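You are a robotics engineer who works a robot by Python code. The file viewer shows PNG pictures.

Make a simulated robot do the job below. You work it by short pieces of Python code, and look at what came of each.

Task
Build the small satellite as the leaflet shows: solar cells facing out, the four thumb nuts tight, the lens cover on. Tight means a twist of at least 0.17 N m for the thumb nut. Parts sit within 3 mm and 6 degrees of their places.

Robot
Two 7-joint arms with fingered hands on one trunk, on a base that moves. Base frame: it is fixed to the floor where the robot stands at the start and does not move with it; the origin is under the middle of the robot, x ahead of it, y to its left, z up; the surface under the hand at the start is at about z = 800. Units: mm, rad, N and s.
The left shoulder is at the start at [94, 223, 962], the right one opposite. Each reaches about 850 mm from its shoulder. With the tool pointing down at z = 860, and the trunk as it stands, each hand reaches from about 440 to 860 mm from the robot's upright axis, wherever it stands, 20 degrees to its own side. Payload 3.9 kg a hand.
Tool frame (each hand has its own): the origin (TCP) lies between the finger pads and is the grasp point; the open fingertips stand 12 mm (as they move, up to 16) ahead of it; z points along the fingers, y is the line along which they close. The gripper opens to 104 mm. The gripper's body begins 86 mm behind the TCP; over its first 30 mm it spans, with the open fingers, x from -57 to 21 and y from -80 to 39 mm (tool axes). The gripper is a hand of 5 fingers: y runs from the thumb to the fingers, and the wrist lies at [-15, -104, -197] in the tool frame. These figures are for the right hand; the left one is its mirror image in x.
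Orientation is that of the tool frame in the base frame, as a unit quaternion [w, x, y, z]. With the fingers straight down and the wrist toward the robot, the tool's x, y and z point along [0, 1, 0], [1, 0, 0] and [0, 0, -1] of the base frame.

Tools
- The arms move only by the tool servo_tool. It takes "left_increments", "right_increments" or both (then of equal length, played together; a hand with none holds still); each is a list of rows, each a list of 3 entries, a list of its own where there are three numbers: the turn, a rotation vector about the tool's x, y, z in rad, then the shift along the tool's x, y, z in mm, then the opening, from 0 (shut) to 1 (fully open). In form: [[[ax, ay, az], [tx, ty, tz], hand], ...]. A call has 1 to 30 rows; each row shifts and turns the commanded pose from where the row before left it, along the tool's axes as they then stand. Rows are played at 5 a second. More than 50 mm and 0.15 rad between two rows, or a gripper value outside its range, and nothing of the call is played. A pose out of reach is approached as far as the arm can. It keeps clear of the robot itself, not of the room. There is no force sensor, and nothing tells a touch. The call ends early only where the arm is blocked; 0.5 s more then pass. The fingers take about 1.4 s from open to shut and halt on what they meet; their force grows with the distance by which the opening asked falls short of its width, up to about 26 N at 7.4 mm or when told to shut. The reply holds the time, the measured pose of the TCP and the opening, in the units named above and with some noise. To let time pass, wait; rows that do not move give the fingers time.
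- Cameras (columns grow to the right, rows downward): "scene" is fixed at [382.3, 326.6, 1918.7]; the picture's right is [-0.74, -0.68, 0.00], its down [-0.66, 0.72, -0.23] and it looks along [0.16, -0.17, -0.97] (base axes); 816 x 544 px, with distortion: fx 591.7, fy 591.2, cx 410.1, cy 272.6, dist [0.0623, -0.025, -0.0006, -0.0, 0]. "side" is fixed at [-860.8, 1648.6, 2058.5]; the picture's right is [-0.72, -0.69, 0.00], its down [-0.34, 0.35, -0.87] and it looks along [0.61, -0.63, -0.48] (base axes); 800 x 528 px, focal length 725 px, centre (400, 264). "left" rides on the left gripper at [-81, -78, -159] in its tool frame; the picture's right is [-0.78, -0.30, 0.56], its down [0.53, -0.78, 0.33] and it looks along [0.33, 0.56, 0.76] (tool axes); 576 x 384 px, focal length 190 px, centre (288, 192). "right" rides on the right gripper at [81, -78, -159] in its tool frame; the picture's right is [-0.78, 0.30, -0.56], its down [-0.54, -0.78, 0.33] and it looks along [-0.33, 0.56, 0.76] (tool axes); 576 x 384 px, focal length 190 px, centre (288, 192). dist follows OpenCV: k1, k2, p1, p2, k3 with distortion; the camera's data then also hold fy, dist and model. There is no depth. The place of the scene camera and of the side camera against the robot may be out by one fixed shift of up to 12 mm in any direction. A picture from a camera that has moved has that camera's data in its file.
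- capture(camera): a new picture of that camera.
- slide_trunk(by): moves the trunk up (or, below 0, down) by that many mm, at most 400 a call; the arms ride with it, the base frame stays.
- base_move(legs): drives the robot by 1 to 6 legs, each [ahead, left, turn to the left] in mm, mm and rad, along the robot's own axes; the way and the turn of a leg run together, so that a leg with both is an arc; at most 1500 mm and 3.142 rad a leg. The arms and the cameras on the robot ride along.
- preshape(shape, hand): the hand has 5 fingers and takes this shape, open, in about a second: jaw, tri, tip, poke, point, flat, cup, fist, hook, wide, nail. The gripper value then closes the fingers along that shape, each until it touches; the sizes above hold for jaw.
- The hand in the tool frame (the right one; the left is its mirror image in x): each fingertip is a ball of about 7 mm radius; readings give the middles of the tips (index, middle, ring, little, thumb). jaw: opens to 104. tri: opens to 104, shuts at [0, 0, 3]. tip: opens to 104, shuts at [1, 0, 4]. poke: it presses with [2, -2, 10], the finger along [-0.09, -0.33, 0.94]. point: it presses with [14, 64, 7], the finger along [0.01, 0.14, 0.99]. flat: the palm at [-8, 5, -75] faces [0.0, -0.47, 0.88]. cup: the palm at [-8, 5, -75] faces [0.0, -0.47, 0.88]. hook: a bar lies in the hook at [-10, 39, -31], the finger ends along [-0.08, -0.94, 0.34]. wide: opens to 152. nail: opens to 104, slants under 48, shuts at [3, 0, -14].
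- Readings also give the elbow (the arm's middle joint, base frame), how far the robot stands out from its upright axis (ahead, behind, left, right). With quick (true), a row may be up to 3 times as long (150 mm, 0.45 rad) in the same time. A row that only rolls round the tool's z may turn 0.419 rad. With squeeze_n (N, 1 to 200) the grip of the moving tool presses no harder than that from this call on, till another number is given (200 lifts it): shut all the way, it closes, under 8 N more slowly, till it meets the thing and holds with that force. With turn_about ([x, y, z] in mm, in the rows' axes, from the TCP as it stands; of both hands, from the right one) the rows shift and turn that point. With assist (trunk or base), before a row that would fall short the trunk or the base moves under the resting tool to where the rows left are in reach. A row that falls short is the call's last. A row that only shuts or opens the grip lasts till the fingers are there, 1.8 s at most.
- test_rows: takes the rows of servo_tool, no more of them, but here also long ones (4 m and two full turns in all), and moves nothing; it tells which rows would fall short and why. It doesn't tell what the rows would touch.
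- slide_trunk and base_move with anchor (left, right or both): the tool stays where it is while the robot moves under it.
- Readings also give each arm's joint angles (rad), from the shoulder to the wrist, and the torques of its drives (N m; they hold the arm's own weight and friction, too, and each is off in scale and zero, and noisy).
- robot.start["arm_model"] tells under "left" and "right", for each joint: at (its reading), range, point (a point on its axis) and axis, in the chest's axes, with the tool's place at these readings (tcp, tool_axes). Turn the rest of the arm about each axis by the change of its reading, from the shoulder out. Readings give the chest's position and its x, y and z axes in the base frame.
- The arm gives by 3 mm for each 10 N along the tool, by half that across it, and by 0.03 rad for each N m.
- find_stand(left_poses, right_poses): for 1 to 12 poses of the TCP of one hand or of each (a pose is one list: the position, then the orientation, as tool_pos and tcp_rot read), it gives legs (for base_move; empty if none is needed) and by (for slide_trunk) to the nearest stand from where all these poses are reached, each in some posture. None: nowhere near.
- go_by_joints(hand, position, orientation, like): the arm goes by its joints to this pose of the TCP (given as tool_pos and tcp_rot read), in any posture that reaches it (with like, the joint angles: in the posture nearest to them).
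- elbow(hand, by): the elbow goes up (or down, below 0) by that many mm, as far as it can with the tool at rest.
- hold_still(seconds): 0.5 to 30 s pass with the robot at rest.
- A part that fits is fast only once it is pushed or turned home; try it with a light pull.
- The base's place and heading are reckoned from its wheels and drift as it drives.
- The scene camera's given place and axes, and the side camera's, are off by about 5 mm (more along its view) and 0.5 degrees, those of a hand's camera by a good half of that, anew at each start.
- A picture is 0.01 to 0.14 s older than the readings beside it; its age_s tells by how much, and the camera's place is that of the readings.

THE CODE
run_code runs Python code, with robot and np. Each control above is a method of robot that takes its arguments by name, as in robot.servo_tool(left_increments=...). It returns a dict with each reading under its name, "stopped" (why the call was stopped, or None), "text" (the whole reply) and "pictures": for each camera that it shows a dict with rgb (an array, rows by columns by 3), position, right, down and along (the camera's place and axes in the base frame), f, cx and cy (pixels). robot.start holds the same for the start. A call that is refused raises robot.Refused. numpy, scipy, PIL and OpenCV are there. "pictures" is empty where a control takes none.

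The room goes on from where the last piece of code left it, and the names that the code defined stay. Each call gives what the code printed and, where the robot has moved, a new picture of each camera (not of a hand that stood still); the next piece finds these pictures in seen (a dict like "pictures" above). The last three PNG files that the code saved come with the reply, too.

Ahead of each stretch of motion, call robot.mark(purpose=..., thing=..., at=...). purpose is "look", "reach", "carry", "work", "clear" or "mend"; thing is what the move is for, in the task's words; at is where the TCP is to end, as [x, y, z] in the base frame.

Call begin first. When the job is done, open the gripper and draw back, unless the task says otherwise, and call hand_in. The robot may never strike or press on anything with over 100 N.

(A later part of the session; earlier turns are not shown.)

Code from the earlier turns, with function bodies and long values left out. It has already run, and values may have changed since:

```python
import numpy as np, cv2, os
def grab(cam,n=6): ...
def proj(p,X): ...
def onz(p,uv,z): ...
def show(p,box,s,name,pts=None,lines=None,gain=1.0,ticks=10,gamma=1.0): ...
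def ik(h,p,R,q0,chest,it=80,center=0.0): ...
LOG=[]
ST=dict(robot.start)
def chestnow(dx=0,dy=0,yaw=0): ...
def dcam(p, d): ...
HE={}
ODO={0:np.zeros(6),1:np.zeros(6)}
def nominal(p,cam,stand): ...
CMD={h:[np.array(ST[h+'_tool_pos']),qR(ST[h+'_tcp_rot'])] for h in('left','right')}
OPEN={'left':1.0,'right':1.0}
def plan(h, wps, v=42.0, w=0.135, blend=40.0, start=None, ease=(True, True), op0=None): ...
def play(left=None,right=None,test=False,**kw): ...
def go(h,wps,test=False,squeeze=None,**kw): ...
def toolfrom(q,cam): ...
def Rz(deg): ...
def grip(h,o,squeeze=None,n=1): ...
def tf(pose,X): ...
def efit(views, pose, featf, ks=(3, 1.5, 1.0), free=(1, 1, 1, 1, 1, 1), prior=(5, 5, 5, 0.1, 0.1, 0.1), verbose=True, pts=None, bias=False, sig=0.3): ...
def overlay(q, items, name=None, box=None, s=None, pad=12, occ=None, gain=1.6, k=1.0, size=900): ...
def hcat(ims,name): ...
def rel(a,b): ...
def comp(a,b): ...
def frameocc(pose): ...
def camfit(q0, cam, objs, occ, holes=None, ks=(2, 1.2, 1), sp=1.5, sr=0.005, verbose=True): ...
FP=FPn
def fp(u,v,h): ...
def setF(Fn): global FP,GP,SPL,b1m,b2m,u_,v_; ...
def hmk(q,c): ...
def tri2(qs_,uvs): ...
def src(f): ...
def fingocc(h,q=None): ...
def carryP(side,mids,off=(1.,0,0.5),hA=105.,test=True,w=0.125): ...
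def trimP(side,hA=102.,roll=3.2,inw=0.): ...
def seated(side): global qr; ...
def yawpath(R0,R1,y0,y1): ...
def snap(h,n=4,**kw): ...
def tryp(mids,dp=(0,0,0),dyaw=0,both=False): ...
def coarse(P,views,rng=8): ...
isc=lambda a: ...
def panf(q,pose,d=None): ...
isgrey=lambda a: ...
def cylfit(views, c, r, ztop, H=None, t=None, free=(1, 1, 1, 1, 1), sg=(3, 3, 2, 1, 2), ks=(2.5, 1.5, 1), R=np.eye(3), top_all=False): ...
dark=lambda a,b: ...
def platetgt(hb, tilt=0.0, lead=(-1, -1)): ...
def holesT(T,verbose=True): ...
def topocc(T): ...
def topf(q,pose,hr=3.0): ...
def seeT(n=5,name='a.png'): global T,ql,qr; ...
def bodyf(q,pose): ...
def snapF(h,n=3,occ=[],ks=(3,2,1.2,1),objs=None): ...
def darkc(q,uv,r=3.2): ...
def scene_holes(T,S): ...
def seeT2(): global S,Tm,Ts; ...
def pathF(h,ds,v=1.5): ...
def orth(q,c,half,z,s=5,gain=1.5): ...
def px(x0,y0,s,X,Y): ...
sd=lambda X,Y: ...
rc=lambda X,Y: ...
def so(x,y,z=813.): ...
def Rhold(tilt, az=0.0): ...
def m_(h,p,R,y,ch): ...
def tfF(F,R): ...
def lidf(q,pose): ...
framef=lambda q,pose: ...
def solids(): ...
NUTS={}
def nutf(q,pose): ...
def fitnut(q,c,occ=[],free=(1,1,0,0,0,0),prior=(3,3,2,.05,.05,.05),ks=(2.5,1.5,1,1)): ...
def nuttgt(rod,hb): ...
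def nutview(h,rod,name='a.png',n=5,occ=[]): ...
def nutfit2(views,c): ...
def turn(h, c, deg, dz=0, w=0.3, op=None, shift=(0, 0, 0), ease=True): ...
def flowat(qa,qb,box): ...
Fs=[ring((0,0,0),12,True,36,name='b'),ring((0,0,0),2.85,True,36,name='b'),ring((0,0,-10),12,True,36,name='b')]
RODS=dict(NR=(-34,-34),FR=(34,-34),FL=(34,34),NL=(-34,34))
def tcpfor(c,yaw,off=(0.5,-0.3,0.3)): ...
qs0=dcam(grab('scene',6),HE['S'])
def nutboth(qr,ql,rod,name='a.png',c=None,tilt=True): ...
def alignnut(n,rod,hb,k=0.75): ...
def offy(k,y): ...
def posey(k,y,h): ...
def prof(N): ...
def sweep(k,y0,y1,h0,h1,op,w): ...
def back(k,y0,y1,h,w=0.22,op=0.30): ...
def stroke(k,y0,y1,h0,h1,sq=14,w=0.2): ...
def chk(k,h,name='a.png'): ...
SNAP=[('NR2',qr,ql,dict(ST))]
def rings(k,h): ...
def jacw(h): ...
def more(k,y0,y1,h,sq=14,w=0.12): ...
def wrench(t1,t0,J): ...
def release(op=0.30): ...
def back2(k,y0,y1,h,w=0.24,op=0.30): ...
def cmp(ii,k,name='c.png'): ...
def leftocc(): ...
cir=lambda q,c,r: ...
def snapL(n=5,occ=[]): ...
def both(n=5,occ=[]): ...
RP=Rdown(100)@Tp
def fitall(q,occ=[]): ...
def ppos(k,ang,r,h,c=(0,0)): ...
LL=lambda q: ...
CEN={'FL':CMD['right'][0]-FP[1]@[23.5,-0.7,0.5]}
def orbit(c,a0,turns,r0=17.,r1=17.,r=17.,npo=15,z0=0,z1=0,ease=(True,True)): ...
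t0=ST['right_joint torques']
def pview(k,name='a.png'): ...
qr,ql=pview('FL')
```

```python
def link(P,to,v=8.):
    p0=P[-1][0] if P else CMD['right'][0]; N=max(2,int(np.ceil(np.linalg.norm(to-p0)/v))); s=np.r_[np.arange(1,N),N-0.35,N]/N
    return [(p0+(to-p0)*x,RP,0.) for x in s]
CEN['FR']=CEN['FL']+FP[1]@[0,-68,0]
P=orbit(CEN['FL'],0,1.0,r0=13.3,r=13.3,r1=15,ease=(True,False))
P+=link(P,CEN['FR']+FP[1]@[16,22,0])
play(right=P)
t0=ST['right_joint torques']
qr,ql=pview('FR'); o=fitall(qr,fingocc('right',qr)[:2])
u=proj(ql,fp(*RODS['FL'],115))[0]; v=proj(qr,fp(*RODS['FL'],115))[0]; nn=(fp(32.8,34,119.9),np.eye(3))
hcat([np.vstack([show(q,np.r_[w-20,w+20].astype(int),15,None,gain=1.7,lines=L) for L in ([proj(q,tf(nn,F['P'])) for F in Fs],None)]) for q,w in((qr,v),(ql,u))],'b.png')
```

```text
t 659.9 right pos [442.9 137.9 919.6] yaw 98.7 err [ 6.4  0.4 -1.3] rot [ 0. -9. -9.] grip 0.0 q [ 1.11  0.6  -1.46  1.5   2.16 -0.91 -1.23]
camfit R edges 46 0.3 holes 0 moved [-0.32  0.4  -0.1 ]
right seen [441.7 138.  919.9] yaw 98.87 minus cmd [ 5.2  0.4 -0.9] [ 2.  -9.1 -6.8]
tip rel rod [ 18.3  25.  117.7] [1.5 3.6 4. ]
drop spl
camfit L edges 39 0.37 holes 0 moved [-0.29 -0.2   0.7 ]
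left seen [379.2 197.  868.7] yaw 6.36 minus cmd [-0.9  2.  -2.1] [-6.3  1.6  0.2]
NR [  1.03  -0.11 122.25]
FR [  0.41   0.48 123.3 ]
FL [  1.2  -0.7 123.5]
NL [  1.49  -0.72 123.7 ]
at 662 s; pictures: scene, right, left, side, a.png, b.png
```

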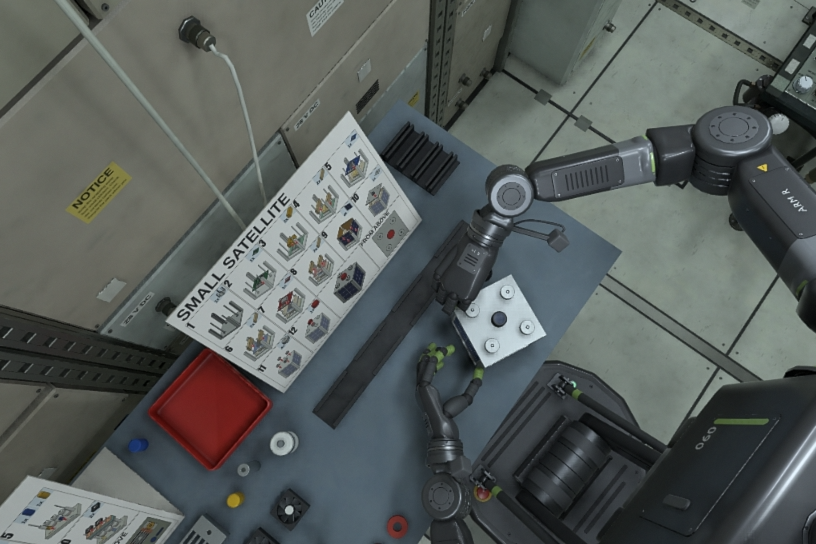

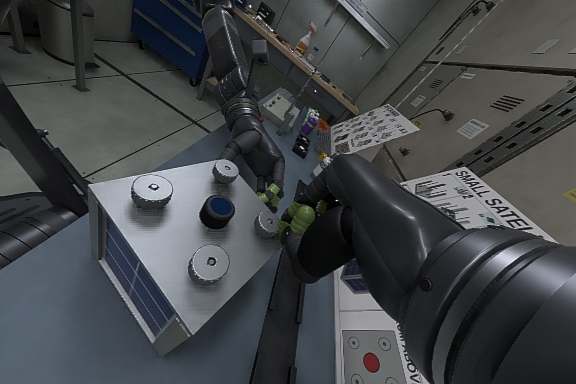

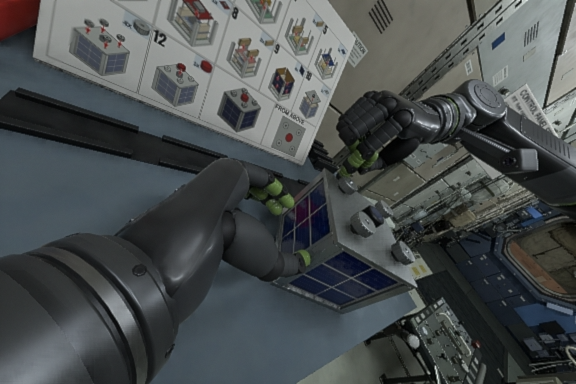

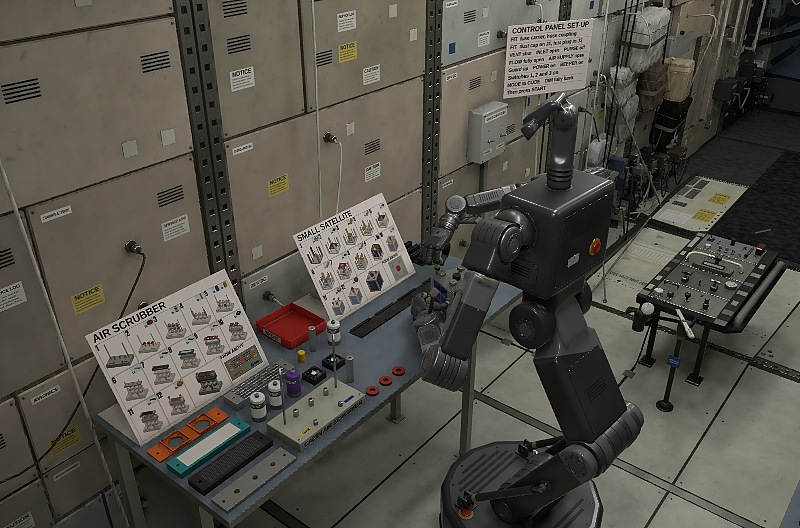

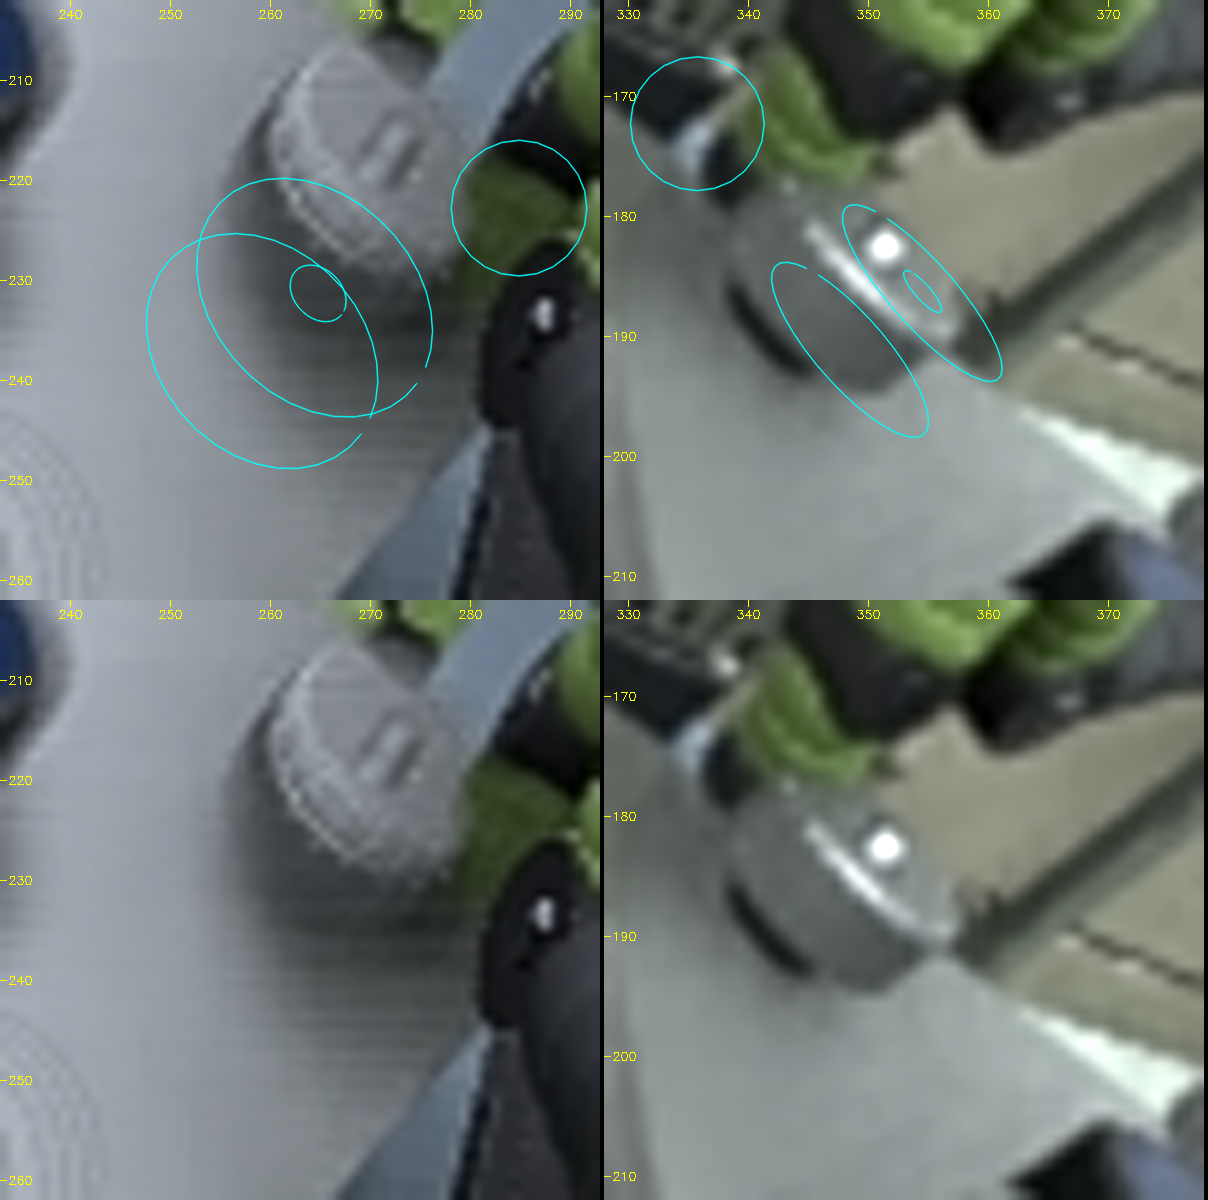

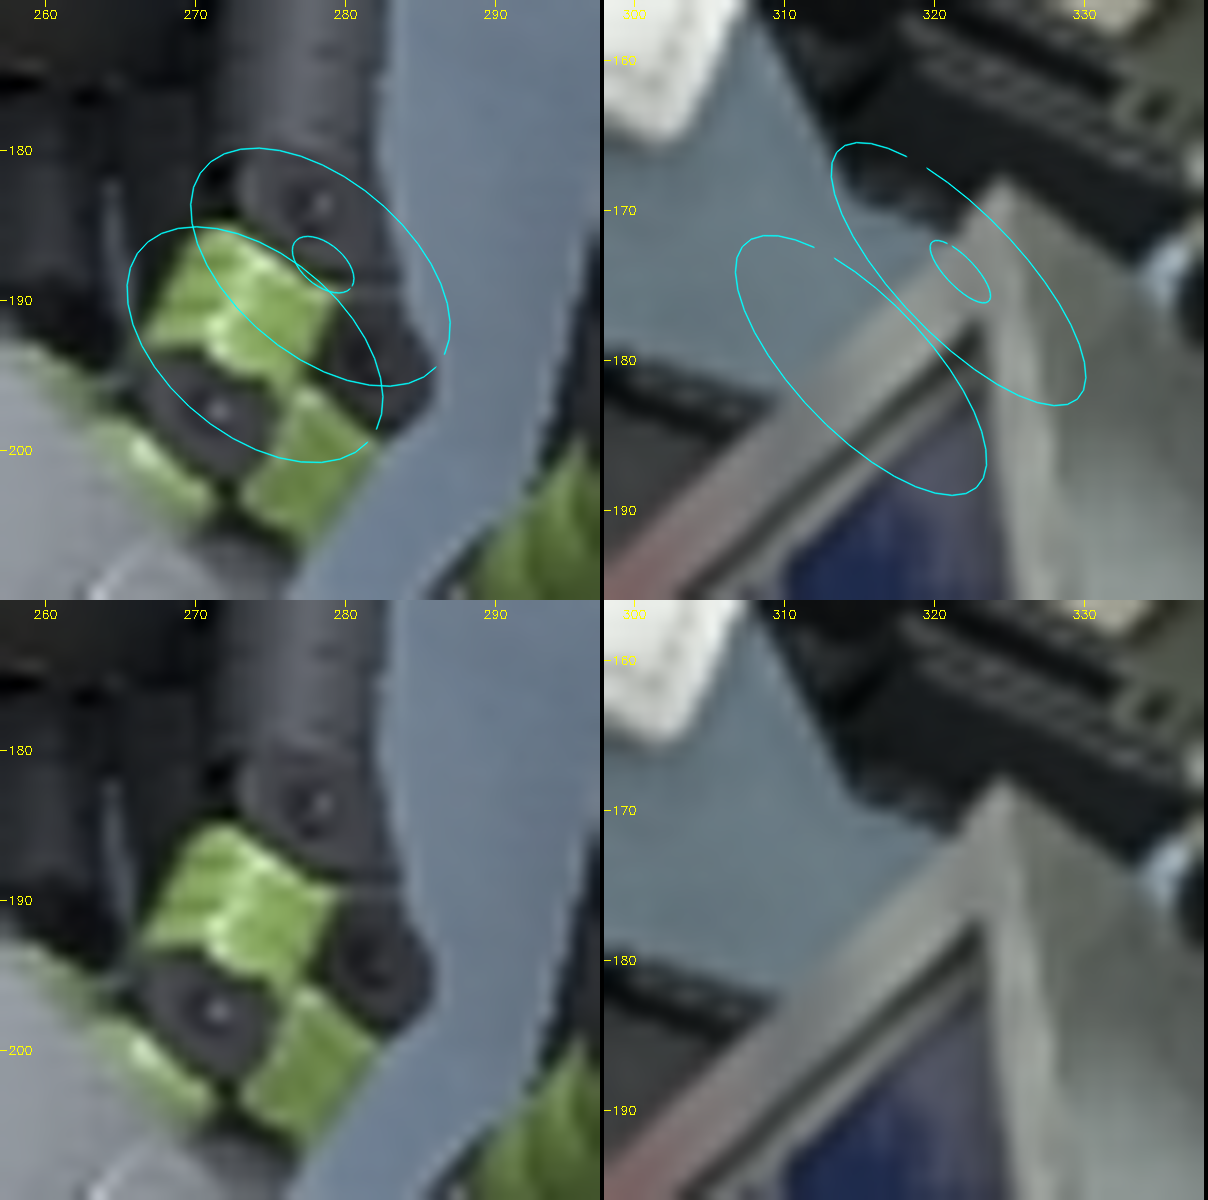

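```python
print(LOG[-1]['text'])
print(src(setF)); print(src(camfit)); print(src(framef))
qs=dcam(grab('scene',8),HE['S']); u=proj(qs,fp(0,-35,100))[0]
show(qs,(u[0]-90,u[1]-70,u[0]+70,u[1]+90),7,'a.png',gain=1.3)
pl=grab('left',6); pr=grab('right',6)
show(pl,(220,140,440,330),5,'b.png',gain=1.7); show(pr,(70,130,340,370),4,'c.png',gain=1.6);
```

```text
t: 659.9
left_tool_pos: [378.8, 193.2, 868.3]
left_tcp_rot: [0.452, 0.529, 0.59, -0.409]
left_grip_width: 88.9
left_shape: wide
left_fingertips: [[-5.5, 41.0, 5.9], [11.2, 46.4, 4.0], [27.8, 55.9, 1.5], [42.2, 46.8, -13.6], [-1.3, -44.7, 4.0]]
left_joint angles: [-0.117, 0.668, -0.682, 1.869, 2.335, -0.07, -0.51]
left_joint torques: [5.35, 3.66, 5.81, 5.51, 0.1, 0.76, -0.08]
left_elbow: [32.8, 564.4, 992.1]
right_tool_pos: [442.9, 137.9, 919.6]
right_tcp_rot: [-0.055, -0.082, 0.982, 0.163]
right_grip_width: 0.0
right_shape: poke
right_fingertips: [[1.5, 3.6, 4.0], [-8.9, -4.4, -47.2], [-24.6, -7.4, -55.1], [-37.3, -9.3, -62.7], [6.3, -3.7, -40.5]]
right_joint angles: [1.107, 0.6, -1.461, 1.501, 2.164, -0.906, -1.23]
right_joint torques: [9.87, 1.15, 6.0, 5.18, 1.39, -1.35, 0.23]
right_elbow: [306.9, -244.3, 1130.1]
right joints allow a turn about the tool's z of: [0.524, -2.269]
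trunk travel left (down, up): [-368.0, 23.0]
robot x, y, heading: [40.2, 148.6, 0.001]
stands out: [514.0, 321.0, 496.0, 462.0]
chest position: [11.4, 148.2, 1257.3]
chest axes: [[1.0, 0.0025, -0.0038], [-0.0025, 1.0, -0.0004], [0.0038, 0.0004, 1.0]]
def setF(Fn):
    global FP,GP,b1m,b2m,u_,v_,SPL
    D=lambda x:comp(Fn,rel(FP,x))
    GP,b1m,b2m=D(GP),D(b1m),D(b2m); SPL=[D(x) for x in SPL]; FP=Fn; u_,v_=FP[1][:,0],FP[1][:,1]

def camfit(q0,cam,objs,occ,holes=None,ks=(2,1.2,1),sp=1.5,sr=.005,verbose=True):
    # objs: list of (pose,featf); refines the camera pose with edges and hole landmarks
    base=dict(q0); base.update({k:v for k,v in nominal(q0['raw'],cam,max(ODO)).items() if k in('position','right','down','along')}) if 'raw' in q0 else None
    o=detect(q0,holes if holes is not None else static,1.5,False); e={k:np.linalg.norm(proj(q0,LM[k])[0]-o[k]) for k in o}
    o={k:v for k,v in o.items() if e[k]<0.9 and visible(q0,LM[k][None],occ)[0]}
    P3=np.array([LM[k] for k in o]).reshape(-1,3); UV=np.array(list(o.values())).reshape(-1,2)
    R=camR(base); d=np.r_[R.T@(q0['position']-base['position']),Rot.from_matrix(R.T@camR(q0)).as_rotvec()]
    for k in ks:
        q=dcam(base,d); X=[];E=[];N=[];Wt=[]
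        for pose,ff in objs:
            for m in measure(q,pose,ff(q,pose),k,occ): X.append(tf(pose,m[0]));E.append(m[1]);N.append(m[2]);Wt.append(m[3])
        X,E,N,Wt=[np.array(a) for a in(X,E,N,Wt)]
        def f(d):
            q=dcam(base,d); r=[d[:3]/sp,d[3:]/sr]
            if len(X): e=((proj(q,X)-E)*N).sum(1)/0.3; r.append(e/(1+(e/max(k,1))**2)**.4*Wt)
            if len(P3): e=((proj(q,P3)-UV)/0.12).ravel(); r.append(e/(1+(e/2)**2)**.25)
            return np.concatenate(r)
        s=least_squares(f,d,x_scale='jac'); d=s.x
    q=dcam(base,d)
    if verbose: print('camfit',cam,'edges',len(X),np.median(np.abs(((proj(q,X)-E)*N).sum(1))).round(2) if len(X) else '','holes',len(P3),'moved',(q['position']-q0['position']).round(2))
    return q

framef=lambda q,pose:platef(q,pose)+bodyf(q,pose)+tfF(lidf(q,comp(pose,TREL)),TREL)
at 666 s; pictures: a.png, b.png, c.png
```

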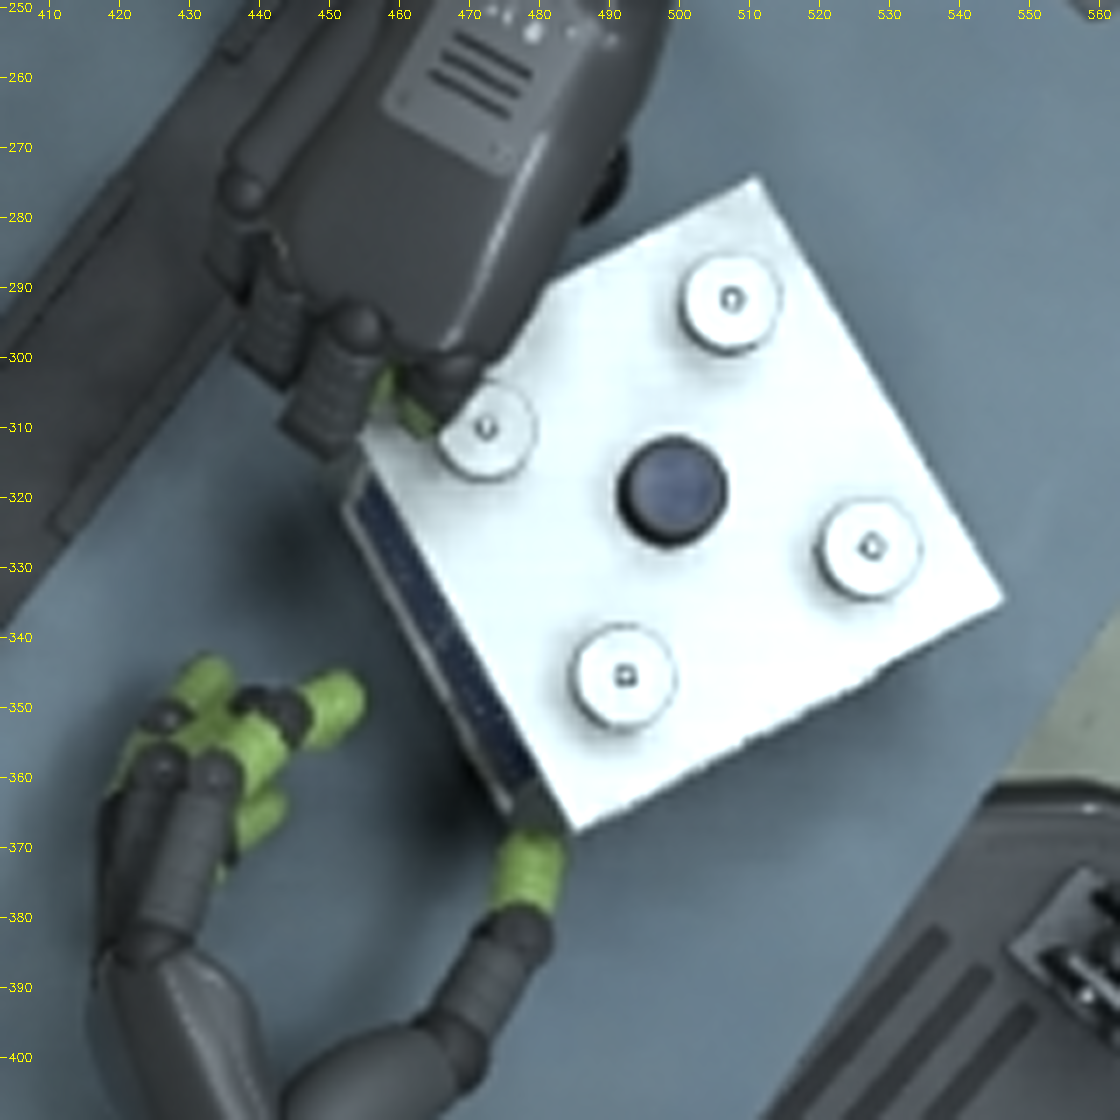

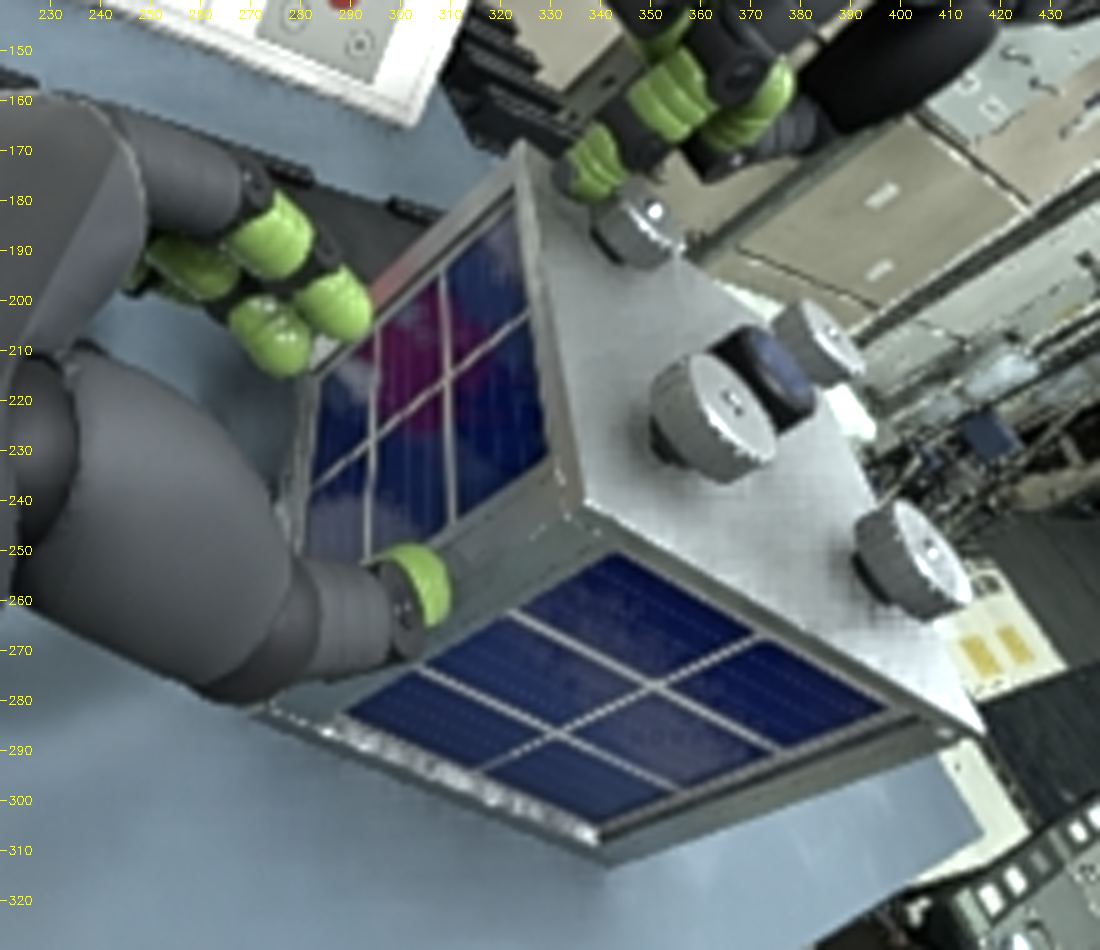

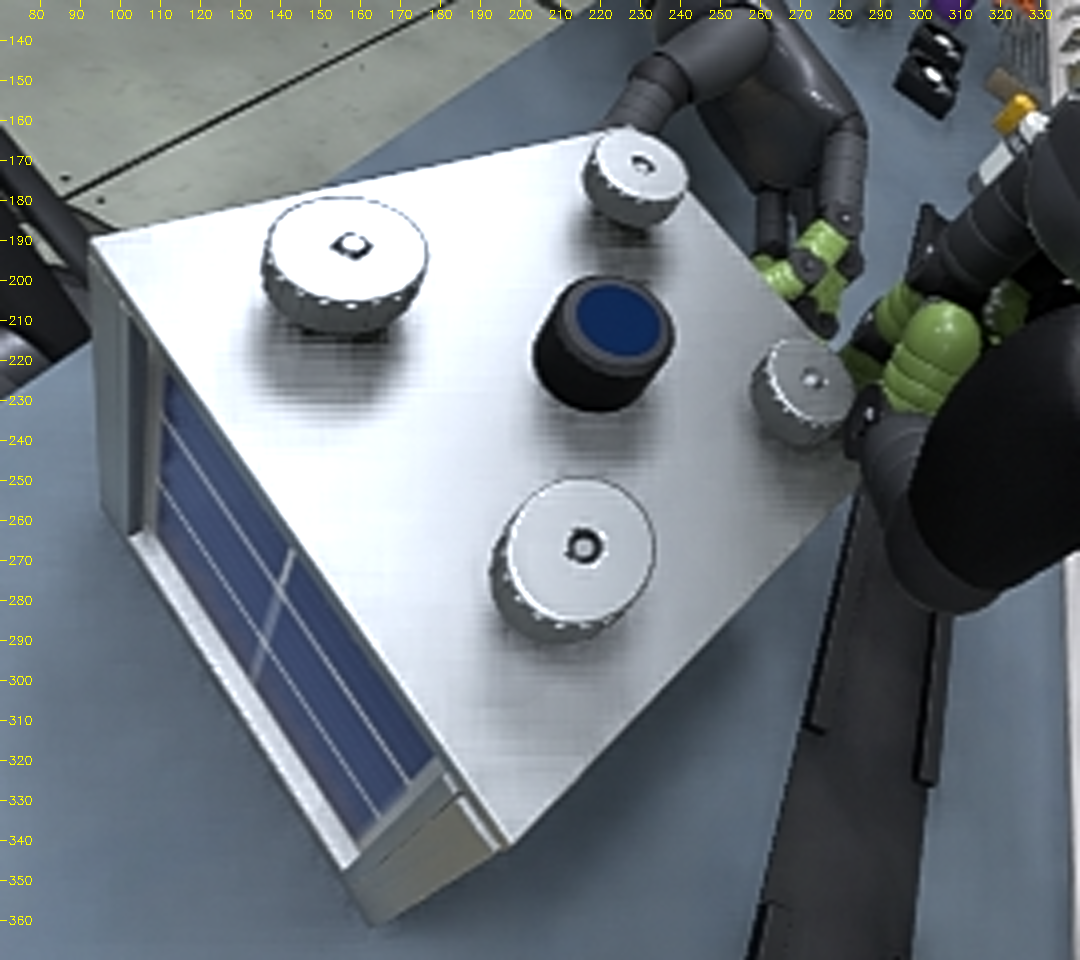

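```python
FP0=(FP[0].copy(),FP[1].copy())
qrn=nominal(pr,'R',max(ODO)); qln=nominal(pl,'L',max(ODO)); qrn['st']=qln['st']=dict(ST)
UV={'FL':((472.5,310),(273.3,225),(351,182)),'FR':((507.5,291.7),(215.8,266.7),(385.3,207.3)),'NR':((527.5,327.2),(158,191),(406.5,250.3)),'NL':((492.3,345.5),(230.5,171),(366.7,220.3))}
for k,u in UV.items(): print(k,tri2([qs,qrn,qln],u).round(1),tri2([qs,qrn],u[:2]).round(1))
P0=(np.array([380,100,799.8]),Rz(-20))
pts=[(q,np.array([[*RODS[k],123.3]]),np.array(u),0.7) for k,us in UV.items() for q,u in zip((qs,qrn,qln),us)]
Fn=efit([],P0,framef,ks=(1,),prior=(30,30,10,.3,.3,.3),pts=pts)
Fn=efit([(qs,frameocc(Fn)),(qrn,hmk(qrn,'R')+frameocc(Fn)),(qln,hmk(qln,'L')+frameocc(Fn))],Fn,framef,ks=(3,2,1.5),prior=(5,5,5,.1,.1,.1),pts=pts)
for a,b in((60,60),(60,-60),(-60,-60),(-60,60)): print((a,b),tf(Fn,np.array([[a,b,0.]]))[0].round(1))
hcat([overlay(q,[(Fn,framef(q,Fn))],None,size=700,k=0) for q in(qs,qrn,qln)],'a.png')
r=robot.capture(camera='right'); print(flowat(pr,r['pictures']['right'],(135,175,180,215)),flowat(pr,r['pictures']['right'],(190,245,240,295)))
```

```text
FL [425.5 126.3 922.4] [425.9 126.8 921.7]
FR [402.4  63.6 923.9] [402.5  63.5 925.3]
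NR [338.8  87.1 923.6] [339.1  87.  924.6]
NL [362.1 150.2 925.5] [362.2 150.3 925.3]
p [379.66 108.32 800.57] yaw -20.18 pitch 1.15 roll 0.10 n,med [] sd [1.08 1.18 0.3 ] [0.5  0.5  0.28] 
p [383.97 107.51 801.59] yaw -20.01 pitch -0.49 roll 0.12 n,med [(266, 0.2), (193, 0.33), (196, 0.37)] sd [0.06 0.04 0.04] [0.03 0.04 0.04] 
(60, 60) [460.9 143.4 802.2]
(60, -60) [419.8  30.6 802. ]
(-60, -60) [307.1  71.7 800.9]
(-60, 60) [348.1 184.4 801.2]
(array([-0.29, -0.5 ], dtype=float32), 0.954) (array([-0.48, -0.28], dtype=float32), 0.916)
at 668 s; pictures: a.png
```

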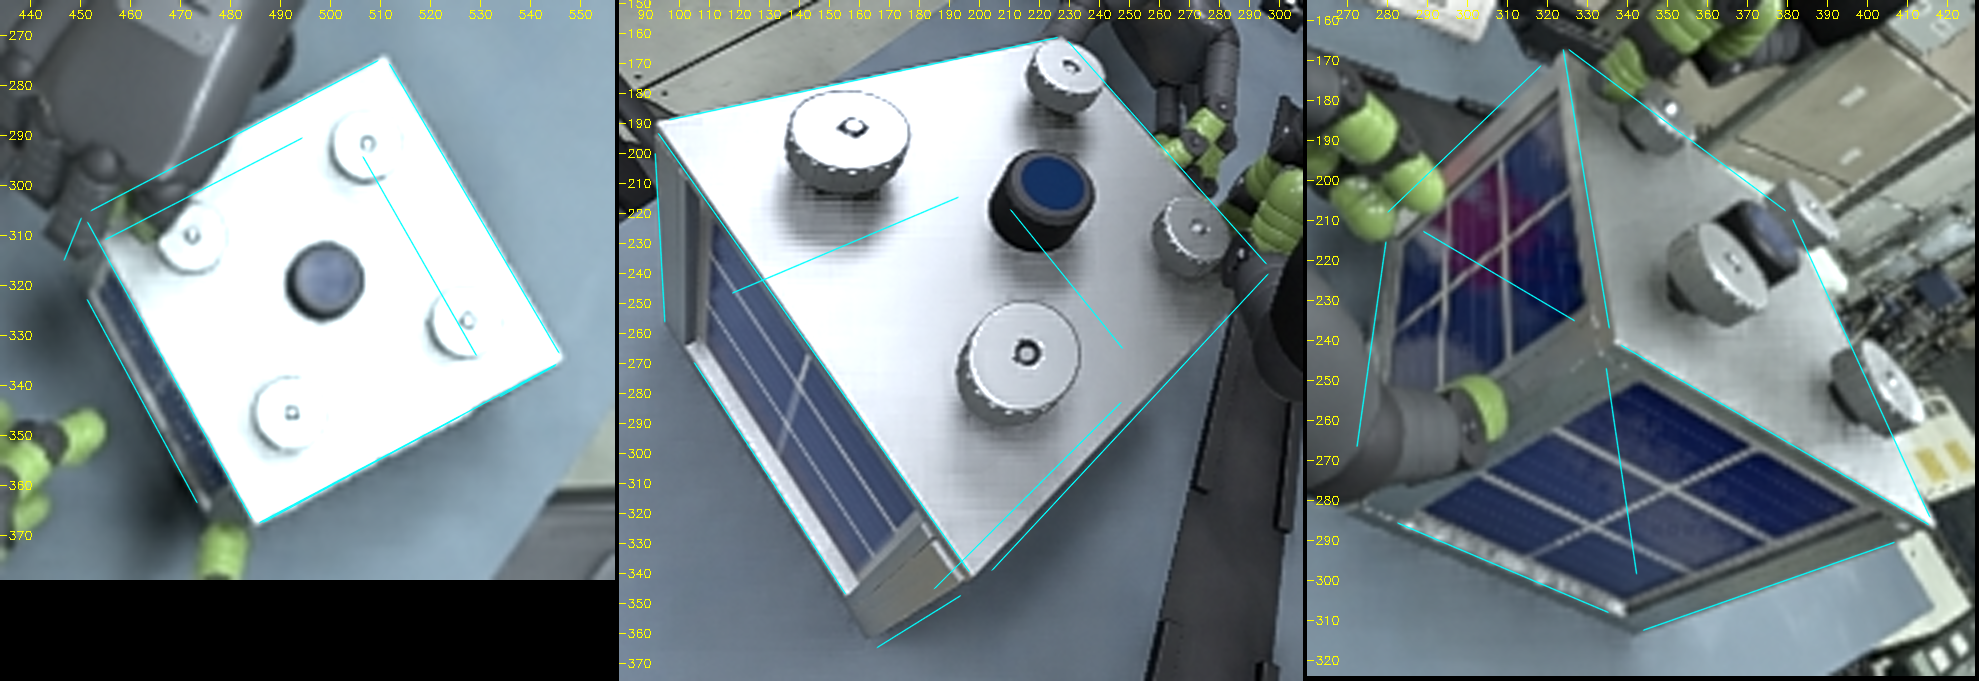

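```python
robot.mark(purpose='mend',thing='satellite',at=(CMD['right'][0]+[8,8,28]).round(1).tolist())
p0=CMD['right'][0]
PR=plan('right',[(p0+[8,8,0],None,0.,4),(p0+[9,9,28],None,0.,10)],blend=2,op0=0.)
OPEN['left']=0.5
PL=[(CMD['left'][0],CMD['left'][1],o) for o in np.minimum(1,0.5+0.12*np.arange(1,len(PR)+1))]
play(left=PL,right=PR)
print(ST['left_fingertips'],ST['right_fingertips'],ST['right_joint torques'])
def refit(F0,n=6,name='a.png'):
    qs=dcam(grab('scene',n),HE['S']); V=[(qs,None)]
    for h in('right','left'):
        q=nominal(grab(h,n),h[0].upper(),max(ODO)); q['st']=dict(ST); V.append((q,h[0].upper()))
    F=F0
    for ks in((4,3),(2,1.5)): F=efit([(q,frameocc(F)+(hmk(q,c) if c else [])) for q,c in V],F,framef,ks=ks,free=(1,1,0,0,0,1),prior=(8,8,5,.1,.1,.1))
    Fs_=efit([(qs,frameocc(F))],F,framef,ks=(2,1.5,1),free=(1,1,0,0,0,1),prior=(8,8,5,.1,.1,.1))
    hcat([overlay(q,[(F,framef(q,F))],None,size=650,k=0,gain=1.2) for q,c in V],name); return F,Fs_,V
F,Fsc,V=refit((np.array([383,107,FP0[0][2]]),Rz(-20)))
print('scene fit at the old place:'); efit([(qs0,frameocc(FP0))],FP0,framef,ks=(2,1.5,1),free=(1,1,0,0,0,1))
print(onz(V[0][0],(412,325),812).round(0),onz(V[0][0],(422,277),812).round(0))
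```

```text
t 671.3 left pos [379.  195.3 867.3] yaw 6.3 err [-1.1  0.3 -3.5] rot [-1.  2. -2.] grip 152.1 q [-0.12  0.67 -0.68  1.87  2.33 -0.07 -0.51]
t 671.3 right pos [448.8 145.2 946.3] yaw 99.0 err [ 3.3 -1.3 -2.6] rot [ 0. -2. -2.] grip 0.0 q [ 1.16  0.59 -1.46  1.51  2.18 -0.93 -1.18]
[[-5.4, 82.5, -14.4], [10.7, 82.7, -12.4], [27.8, 84.2, -17.2], [45.0, 75.4, -36.5], [-0.9, -82.9, -14.8]] [[3.0, -0.5, 3.4], [-8.9, -4.4, -47.2], [-24.6, -7.4, -55.1], [-37.3, -9.3, -62.7], [6.3, -3.7, -40.5]] [12.56, 0.63, 9.26, 2.62, 0.84, 0.22, 0.01]
p [383.22 106.55 799.81] yaw -20.07 pitch 0.00 roll 0.00 n,med [(347, 0.24), (320, 1.17), (264, 0.71)] sd [0.03 0.02 0.  ] [0.   0.   0.03] 
p [383.34 106.38 799.81] yaw -20.23 pitch 0.00 roll 0.00 n,med [(332, 0.2), (264, 0.71), (224, 0.37)] sd [0.04 0.03 0.  ] [0.   0.   0.04] 
p [383.52 106.26 799.81] yaw -20.38 pitch 0.00 roll 0.00 n,med [(323, 0.19)] sd [0.06 0.06 0.  ] [0.   0.   0.08] 
scene fit at the old place:
p [386.06 145.29 799.81] yaw 6.38 pitch 0.00 roll 0.00 n,med [(287, 0.06)] sd [0.05 0.05 0.  ] [0.   0.   0.07] 
[496. 202. 812.] [544. 121. 812.]
at 671 s; pictures: scene, right, left, side, a.png
```

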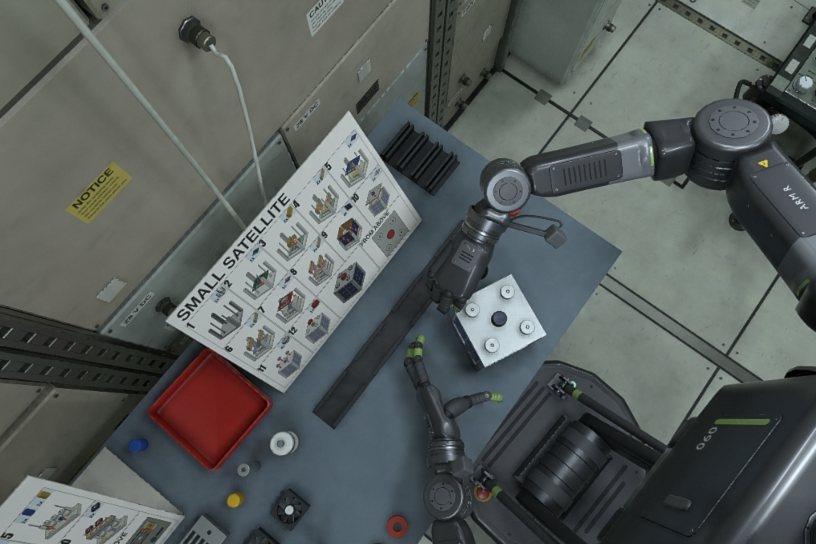

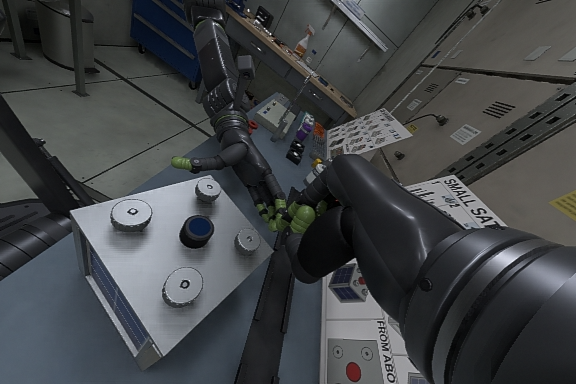

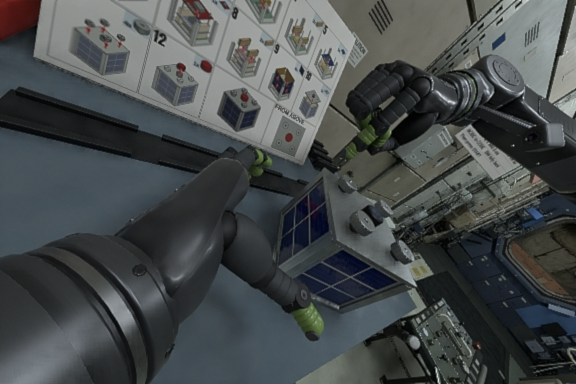

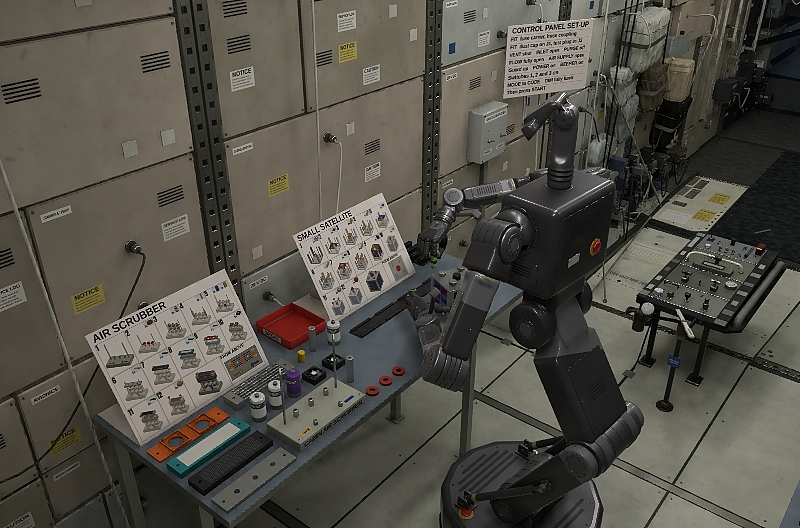

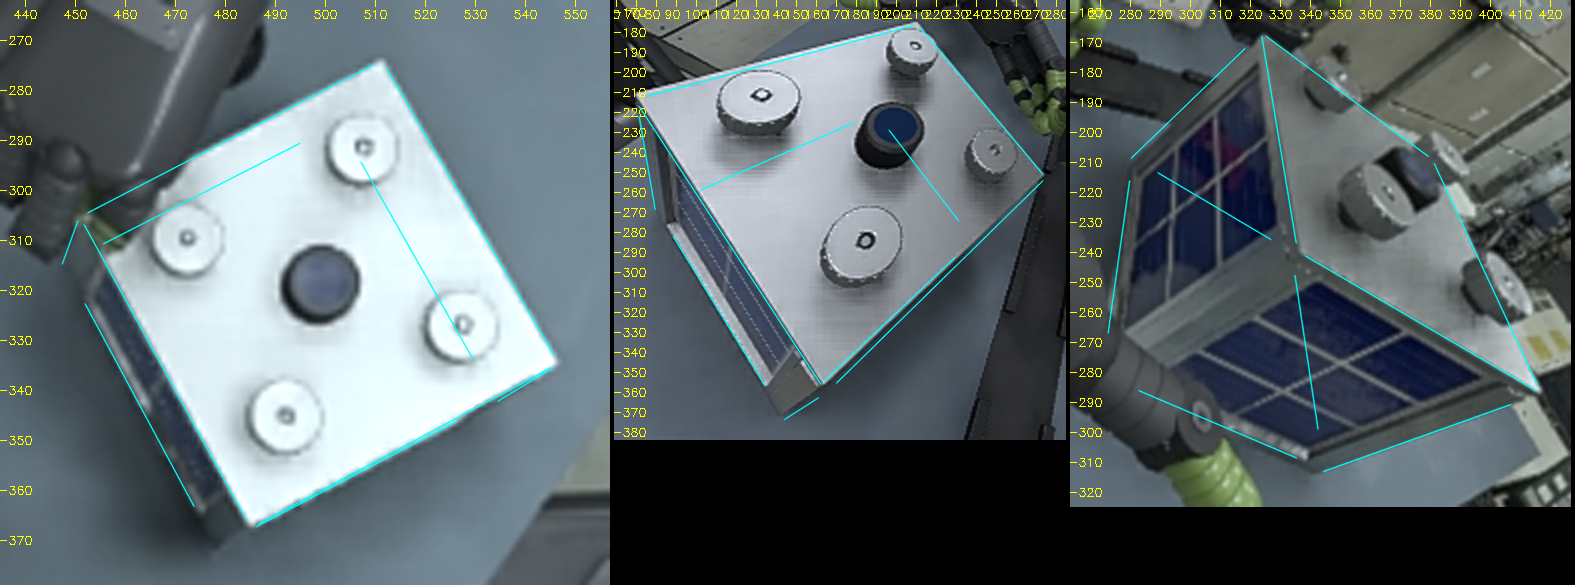

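```python
NH_={k:NUTS[k][2]-FP0[0][2] for k in NUTS}; NH_['FL']=120.0
def setF2(F):
    setF(F)
    for k in NH_: NUTS[k]=fp(*RODS[k],NH_[k])
setF2((np.array([383.55,106.4,FP0[0][2]]),Rz(-20.35)))
RH=Rhold(15); PH=fp(0.3,50,70)-np.array([0.6,1.0,-2.2])
wps=[(PH+FP[1]@[-3,14,2],Rz(3)@RH,1.0,12),(PH,RH,0.9,7)]
PL=plan('left',wps,blend=8,w=0.07); q=np.array(ST['left_joint angles'])
for i,(p,R,o) in enumerate(PL):
    q,e,mg,P=ik('left',p,R,q,chestnow(),it=30,center=0.1)
    if i%3==0 or i==len(PL)-1: print(i,round(e,1),round(mg,2),q.round(2),'elbow',P[3].round(0),'wrist',P[5].round(0),[(((p+R@t)-FP[0])@FP[1]).round(0).tolist() for t in([-5,82,-14],[0,-83,-14])])
x=play(left=PL,test=True)
if 'every row' in x:
    robot.mark(purpose='mend',thing='satellite',at=PH.round(1).tolist())
    play(left=PL)
    ql=snapF('left',5,ks=(4,3,2,1.2,1)); p,R=toolfrom(ql,'L')
    for t in ST['left_fingertips']: print((((p+R@np.array(t))-FP[0])@FP[1]).round(1))
    overlay(ql,[(FP,framef(ql,FP))],'a.png',size=800,k=0)
```

```text
0 0.0 0.64 [-0.11  0.67 -0.66  1.87  2.06 -0.1  -0.23] elbow [ 35. 563. 989.] wrist [260. 378. 908.] [[36.0, 127.0, 80.0], [-113.0, 57.0, 75.0]]
3 0.0 0.75 [-0.06  0.54 -0.51  1.77  1.81 -0.47 -0.04] elbow [ 48. 529. 967.] wrist [308. 384. 909.] [[58.0, 105.0, 81.0], [-102.0, 64.0, 76.0]]
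6 0.0 0.82 [ 0.04  0.42 -0.43  1.62  1.76 -0.8  -0.07] elbow [ 80. 495. 952.] wrist [358. 383. 910.] [[77.0, 79.0, 82.0], [-88.0, 71.0, 77.0]]
9 0.0 0.75 [ 0.07  0.34 -0.39  1.58  1.7  -0.9  -0.07] elbow [ 88. 473. 945.] wrist [370. 371. 909.] [[82.0, 61.0, 81.0], [-83.0, 62.0, 76.0]]
10 rows; every row is in reach
left fingertips at the last pose, as now bent (base frame): [[483.0, 134.0, 880.0], [484.0, 137.0, 863.0], [488.0, 144.0, 848.0], [488.0, 168.0, 836.0], [328.0, 194.0, 874.0]]
t 674.0 left pos [400.6 151.7 869.1] yaw -20.3 err [-0.  -0.5 -2.9] rot [-5.  1.  0.] grip 140.1 q [ 0.35  0.65 -0.98  1.56  2.35 -0.5  -0.39]
camfit L edges 182 0.11 holes 0 moved [ 1.3   2.8  -0.01]
left seen [402.1 154.2 868.7] yaw -20.24 minus cmd [ 1.5  2.  -3.3] [-0.6  2.6  1.9]
[71.9 55.5 75.6]
[74.4 61.2 60.1]
[76.7 69.5 45.7]
[72.3 94.6 34.3]
[-72.2  59.   70.6]
at 674 s; pictures: scene, left, side, a.png
```

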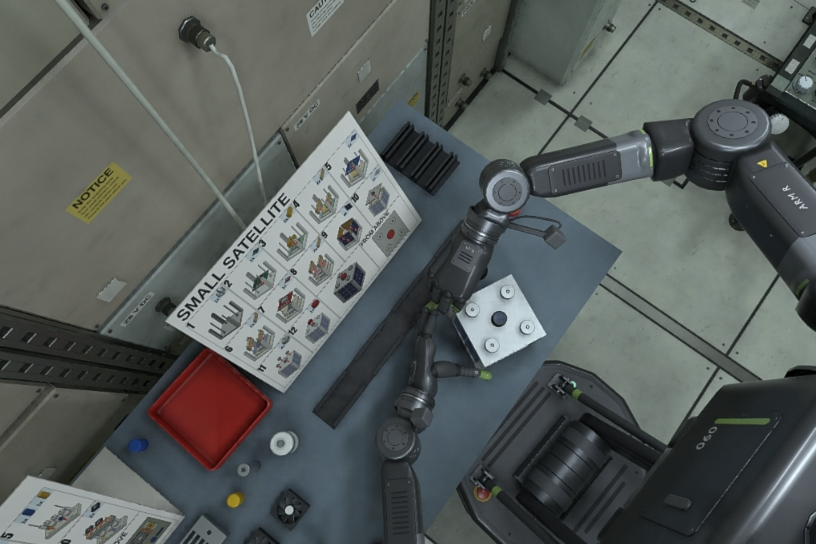

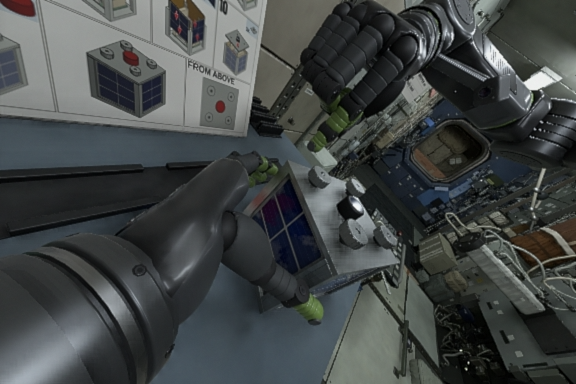

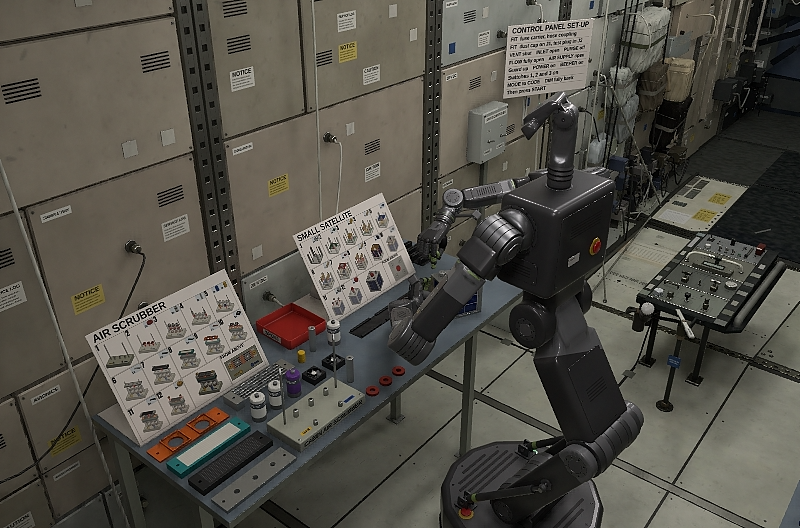

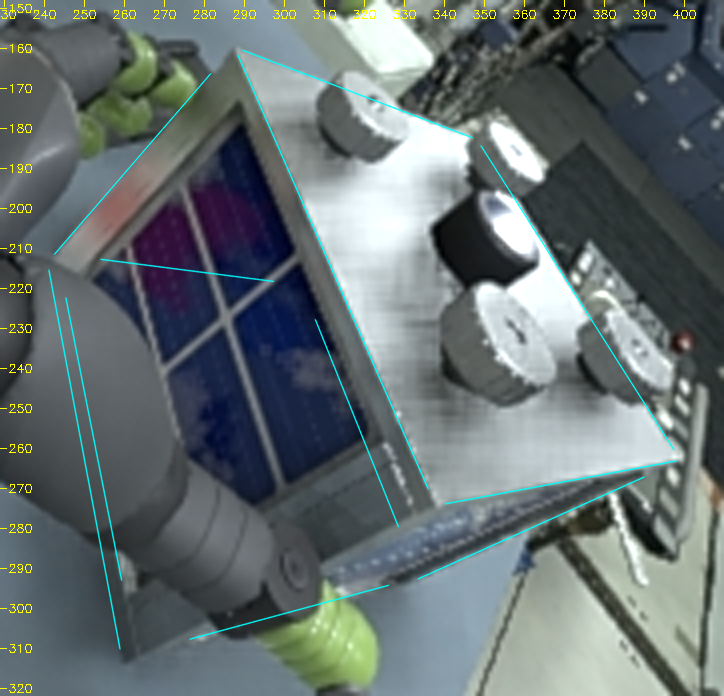

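```python
show(ql,(0,0,260,140),6,'c.png',gain=1.5)
go('left',[(CMD['left'][0]+FP[1]@[-0.3,-1.4,0],None,0.84,2)])
grip('left',0.,24)
ql=snapF('left',5); p,R=toolfrom(ql,'L')
T=np.array([(((p+R@np.array(t))-FP[0])@FP[1]) for t in ST['left_fingertips']]); print(T.round(1))
if 114<ST['left_grip_width']<122 and T[4,1]<55:
    g=rel(FP,tuple(CMD['left'])); PL=[]
    for f in prof(14):
        F=(FP[0]+f*(FP0[0]-FP[0])+[0,0,1.5*min(1,4*f,4*(1-f))],Rz(-20.35+f*26.7)); pp,RR=comp(F,g); PL.append((pp,RR,0.))
    PR=plan('right',[(CEN['FR']+FP0[1]@[23.5,0,27],RP,0.,4)],op0=0.)
    robot.mark(purpose='mend',thing='satellite',at=PL[-1][0].round(1).tolist())
    play(left=PL,right=PR)
    F,Fsc,V=refit(FP0)
    print(ST['left_fingertips'],ST['left_joint torques'])
```

```text
t 675.5 left pos [400.4 149.6 871.2] yaw -20.2 err [ 0.5 -1.4 -0.8] rot [-4. -1.  3.] grip 128.2 q [ 0.35  0.65 -0.98  1.57  2.35 -0.5  -0.39]
t 676.5 left pos [400.3 151.  866.6] yaw -20.2 err [ 0.4  0.  -5.4] rot [-4. -1.  3.] grip 120.3 q [ 0.35  0.64 -0.98  1.56  2.35 -0.5  -0.39]
[[-6.1, 65.7, -1.6], [11.3, 64.7, 1.8], [27.7, 63.5, -1.4], [43.5, 58.4, -20.1], [-0.3, -69.5, -4.5]]
camfit L edges 173 0.1 holes 0 moved [0.42 1.   1.61]
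left seen [402.3 152.3 868.3] yaw -20.05 minus cmd [ 2.4  1.3 -3.8] [-2.3 -0.4  5.2]
[[ 67.3  49.8  74.8]
 [ 66.3  51.   57.1]
 [ 65.1  58.3  42.1]
 [ 59.9  80.4  31.6]
 [-67.9  53.4  69.8]]
t 680.3 left pos [379.8 191.  870.5] yaw 5.7 err [-0.9 -1.6 -1.5] rot [ -6.  -4. -11.] grip 112.3 q [-0.11  0.66 -0.68  1.86  2.32 -0.08 -0.5 ]
t 680.3 right pos [449.4 117.1 945.6] yaw 98.9 err [ 3.   0.6 -2.3] rot [ 0. -2. -4.] grip 0.0 q [ 1.14  0.65 -1.44  1.51  2.19 -0.97 -1.22]
p [386.81 141.76 799.81] yaw 6.39 pitch 0.00 roll 0.00 n,med [(274, 0.23), (295, 1.26), (196, 0.62)] sd [0.03 0.03 0.  ] [0.   0.   0.04] 
p [387.01 141.65 799.81] yaw 6.45 pitch 0.00 roll 0.00 n,med [(290, 0.14), (216, 1.07), (185, 0.47)] sd [0.03 0.04 0.  ] [0.   0.   0.04] 
p [387.18 141.57 799.81] yaw 6.50 pitch 0.00 roll 0.00 n,med [(276, 0.07)] sd [0.06 0.06 0.  ] [0.   0.   0.07] 
[[-4.0, 66.2, -1.2], [11.4, 65.0, 2.9], [27.7, 63.5, -1.4], [43.1, 56.2, -19.0], [1.0, -66.1, -0.3]] [6.78, 3.58, 5.49, 9.43, 0.5, -0.13, 0.28]
at 680 s; pictures: scene, right, left, side, c.png, a.png
```

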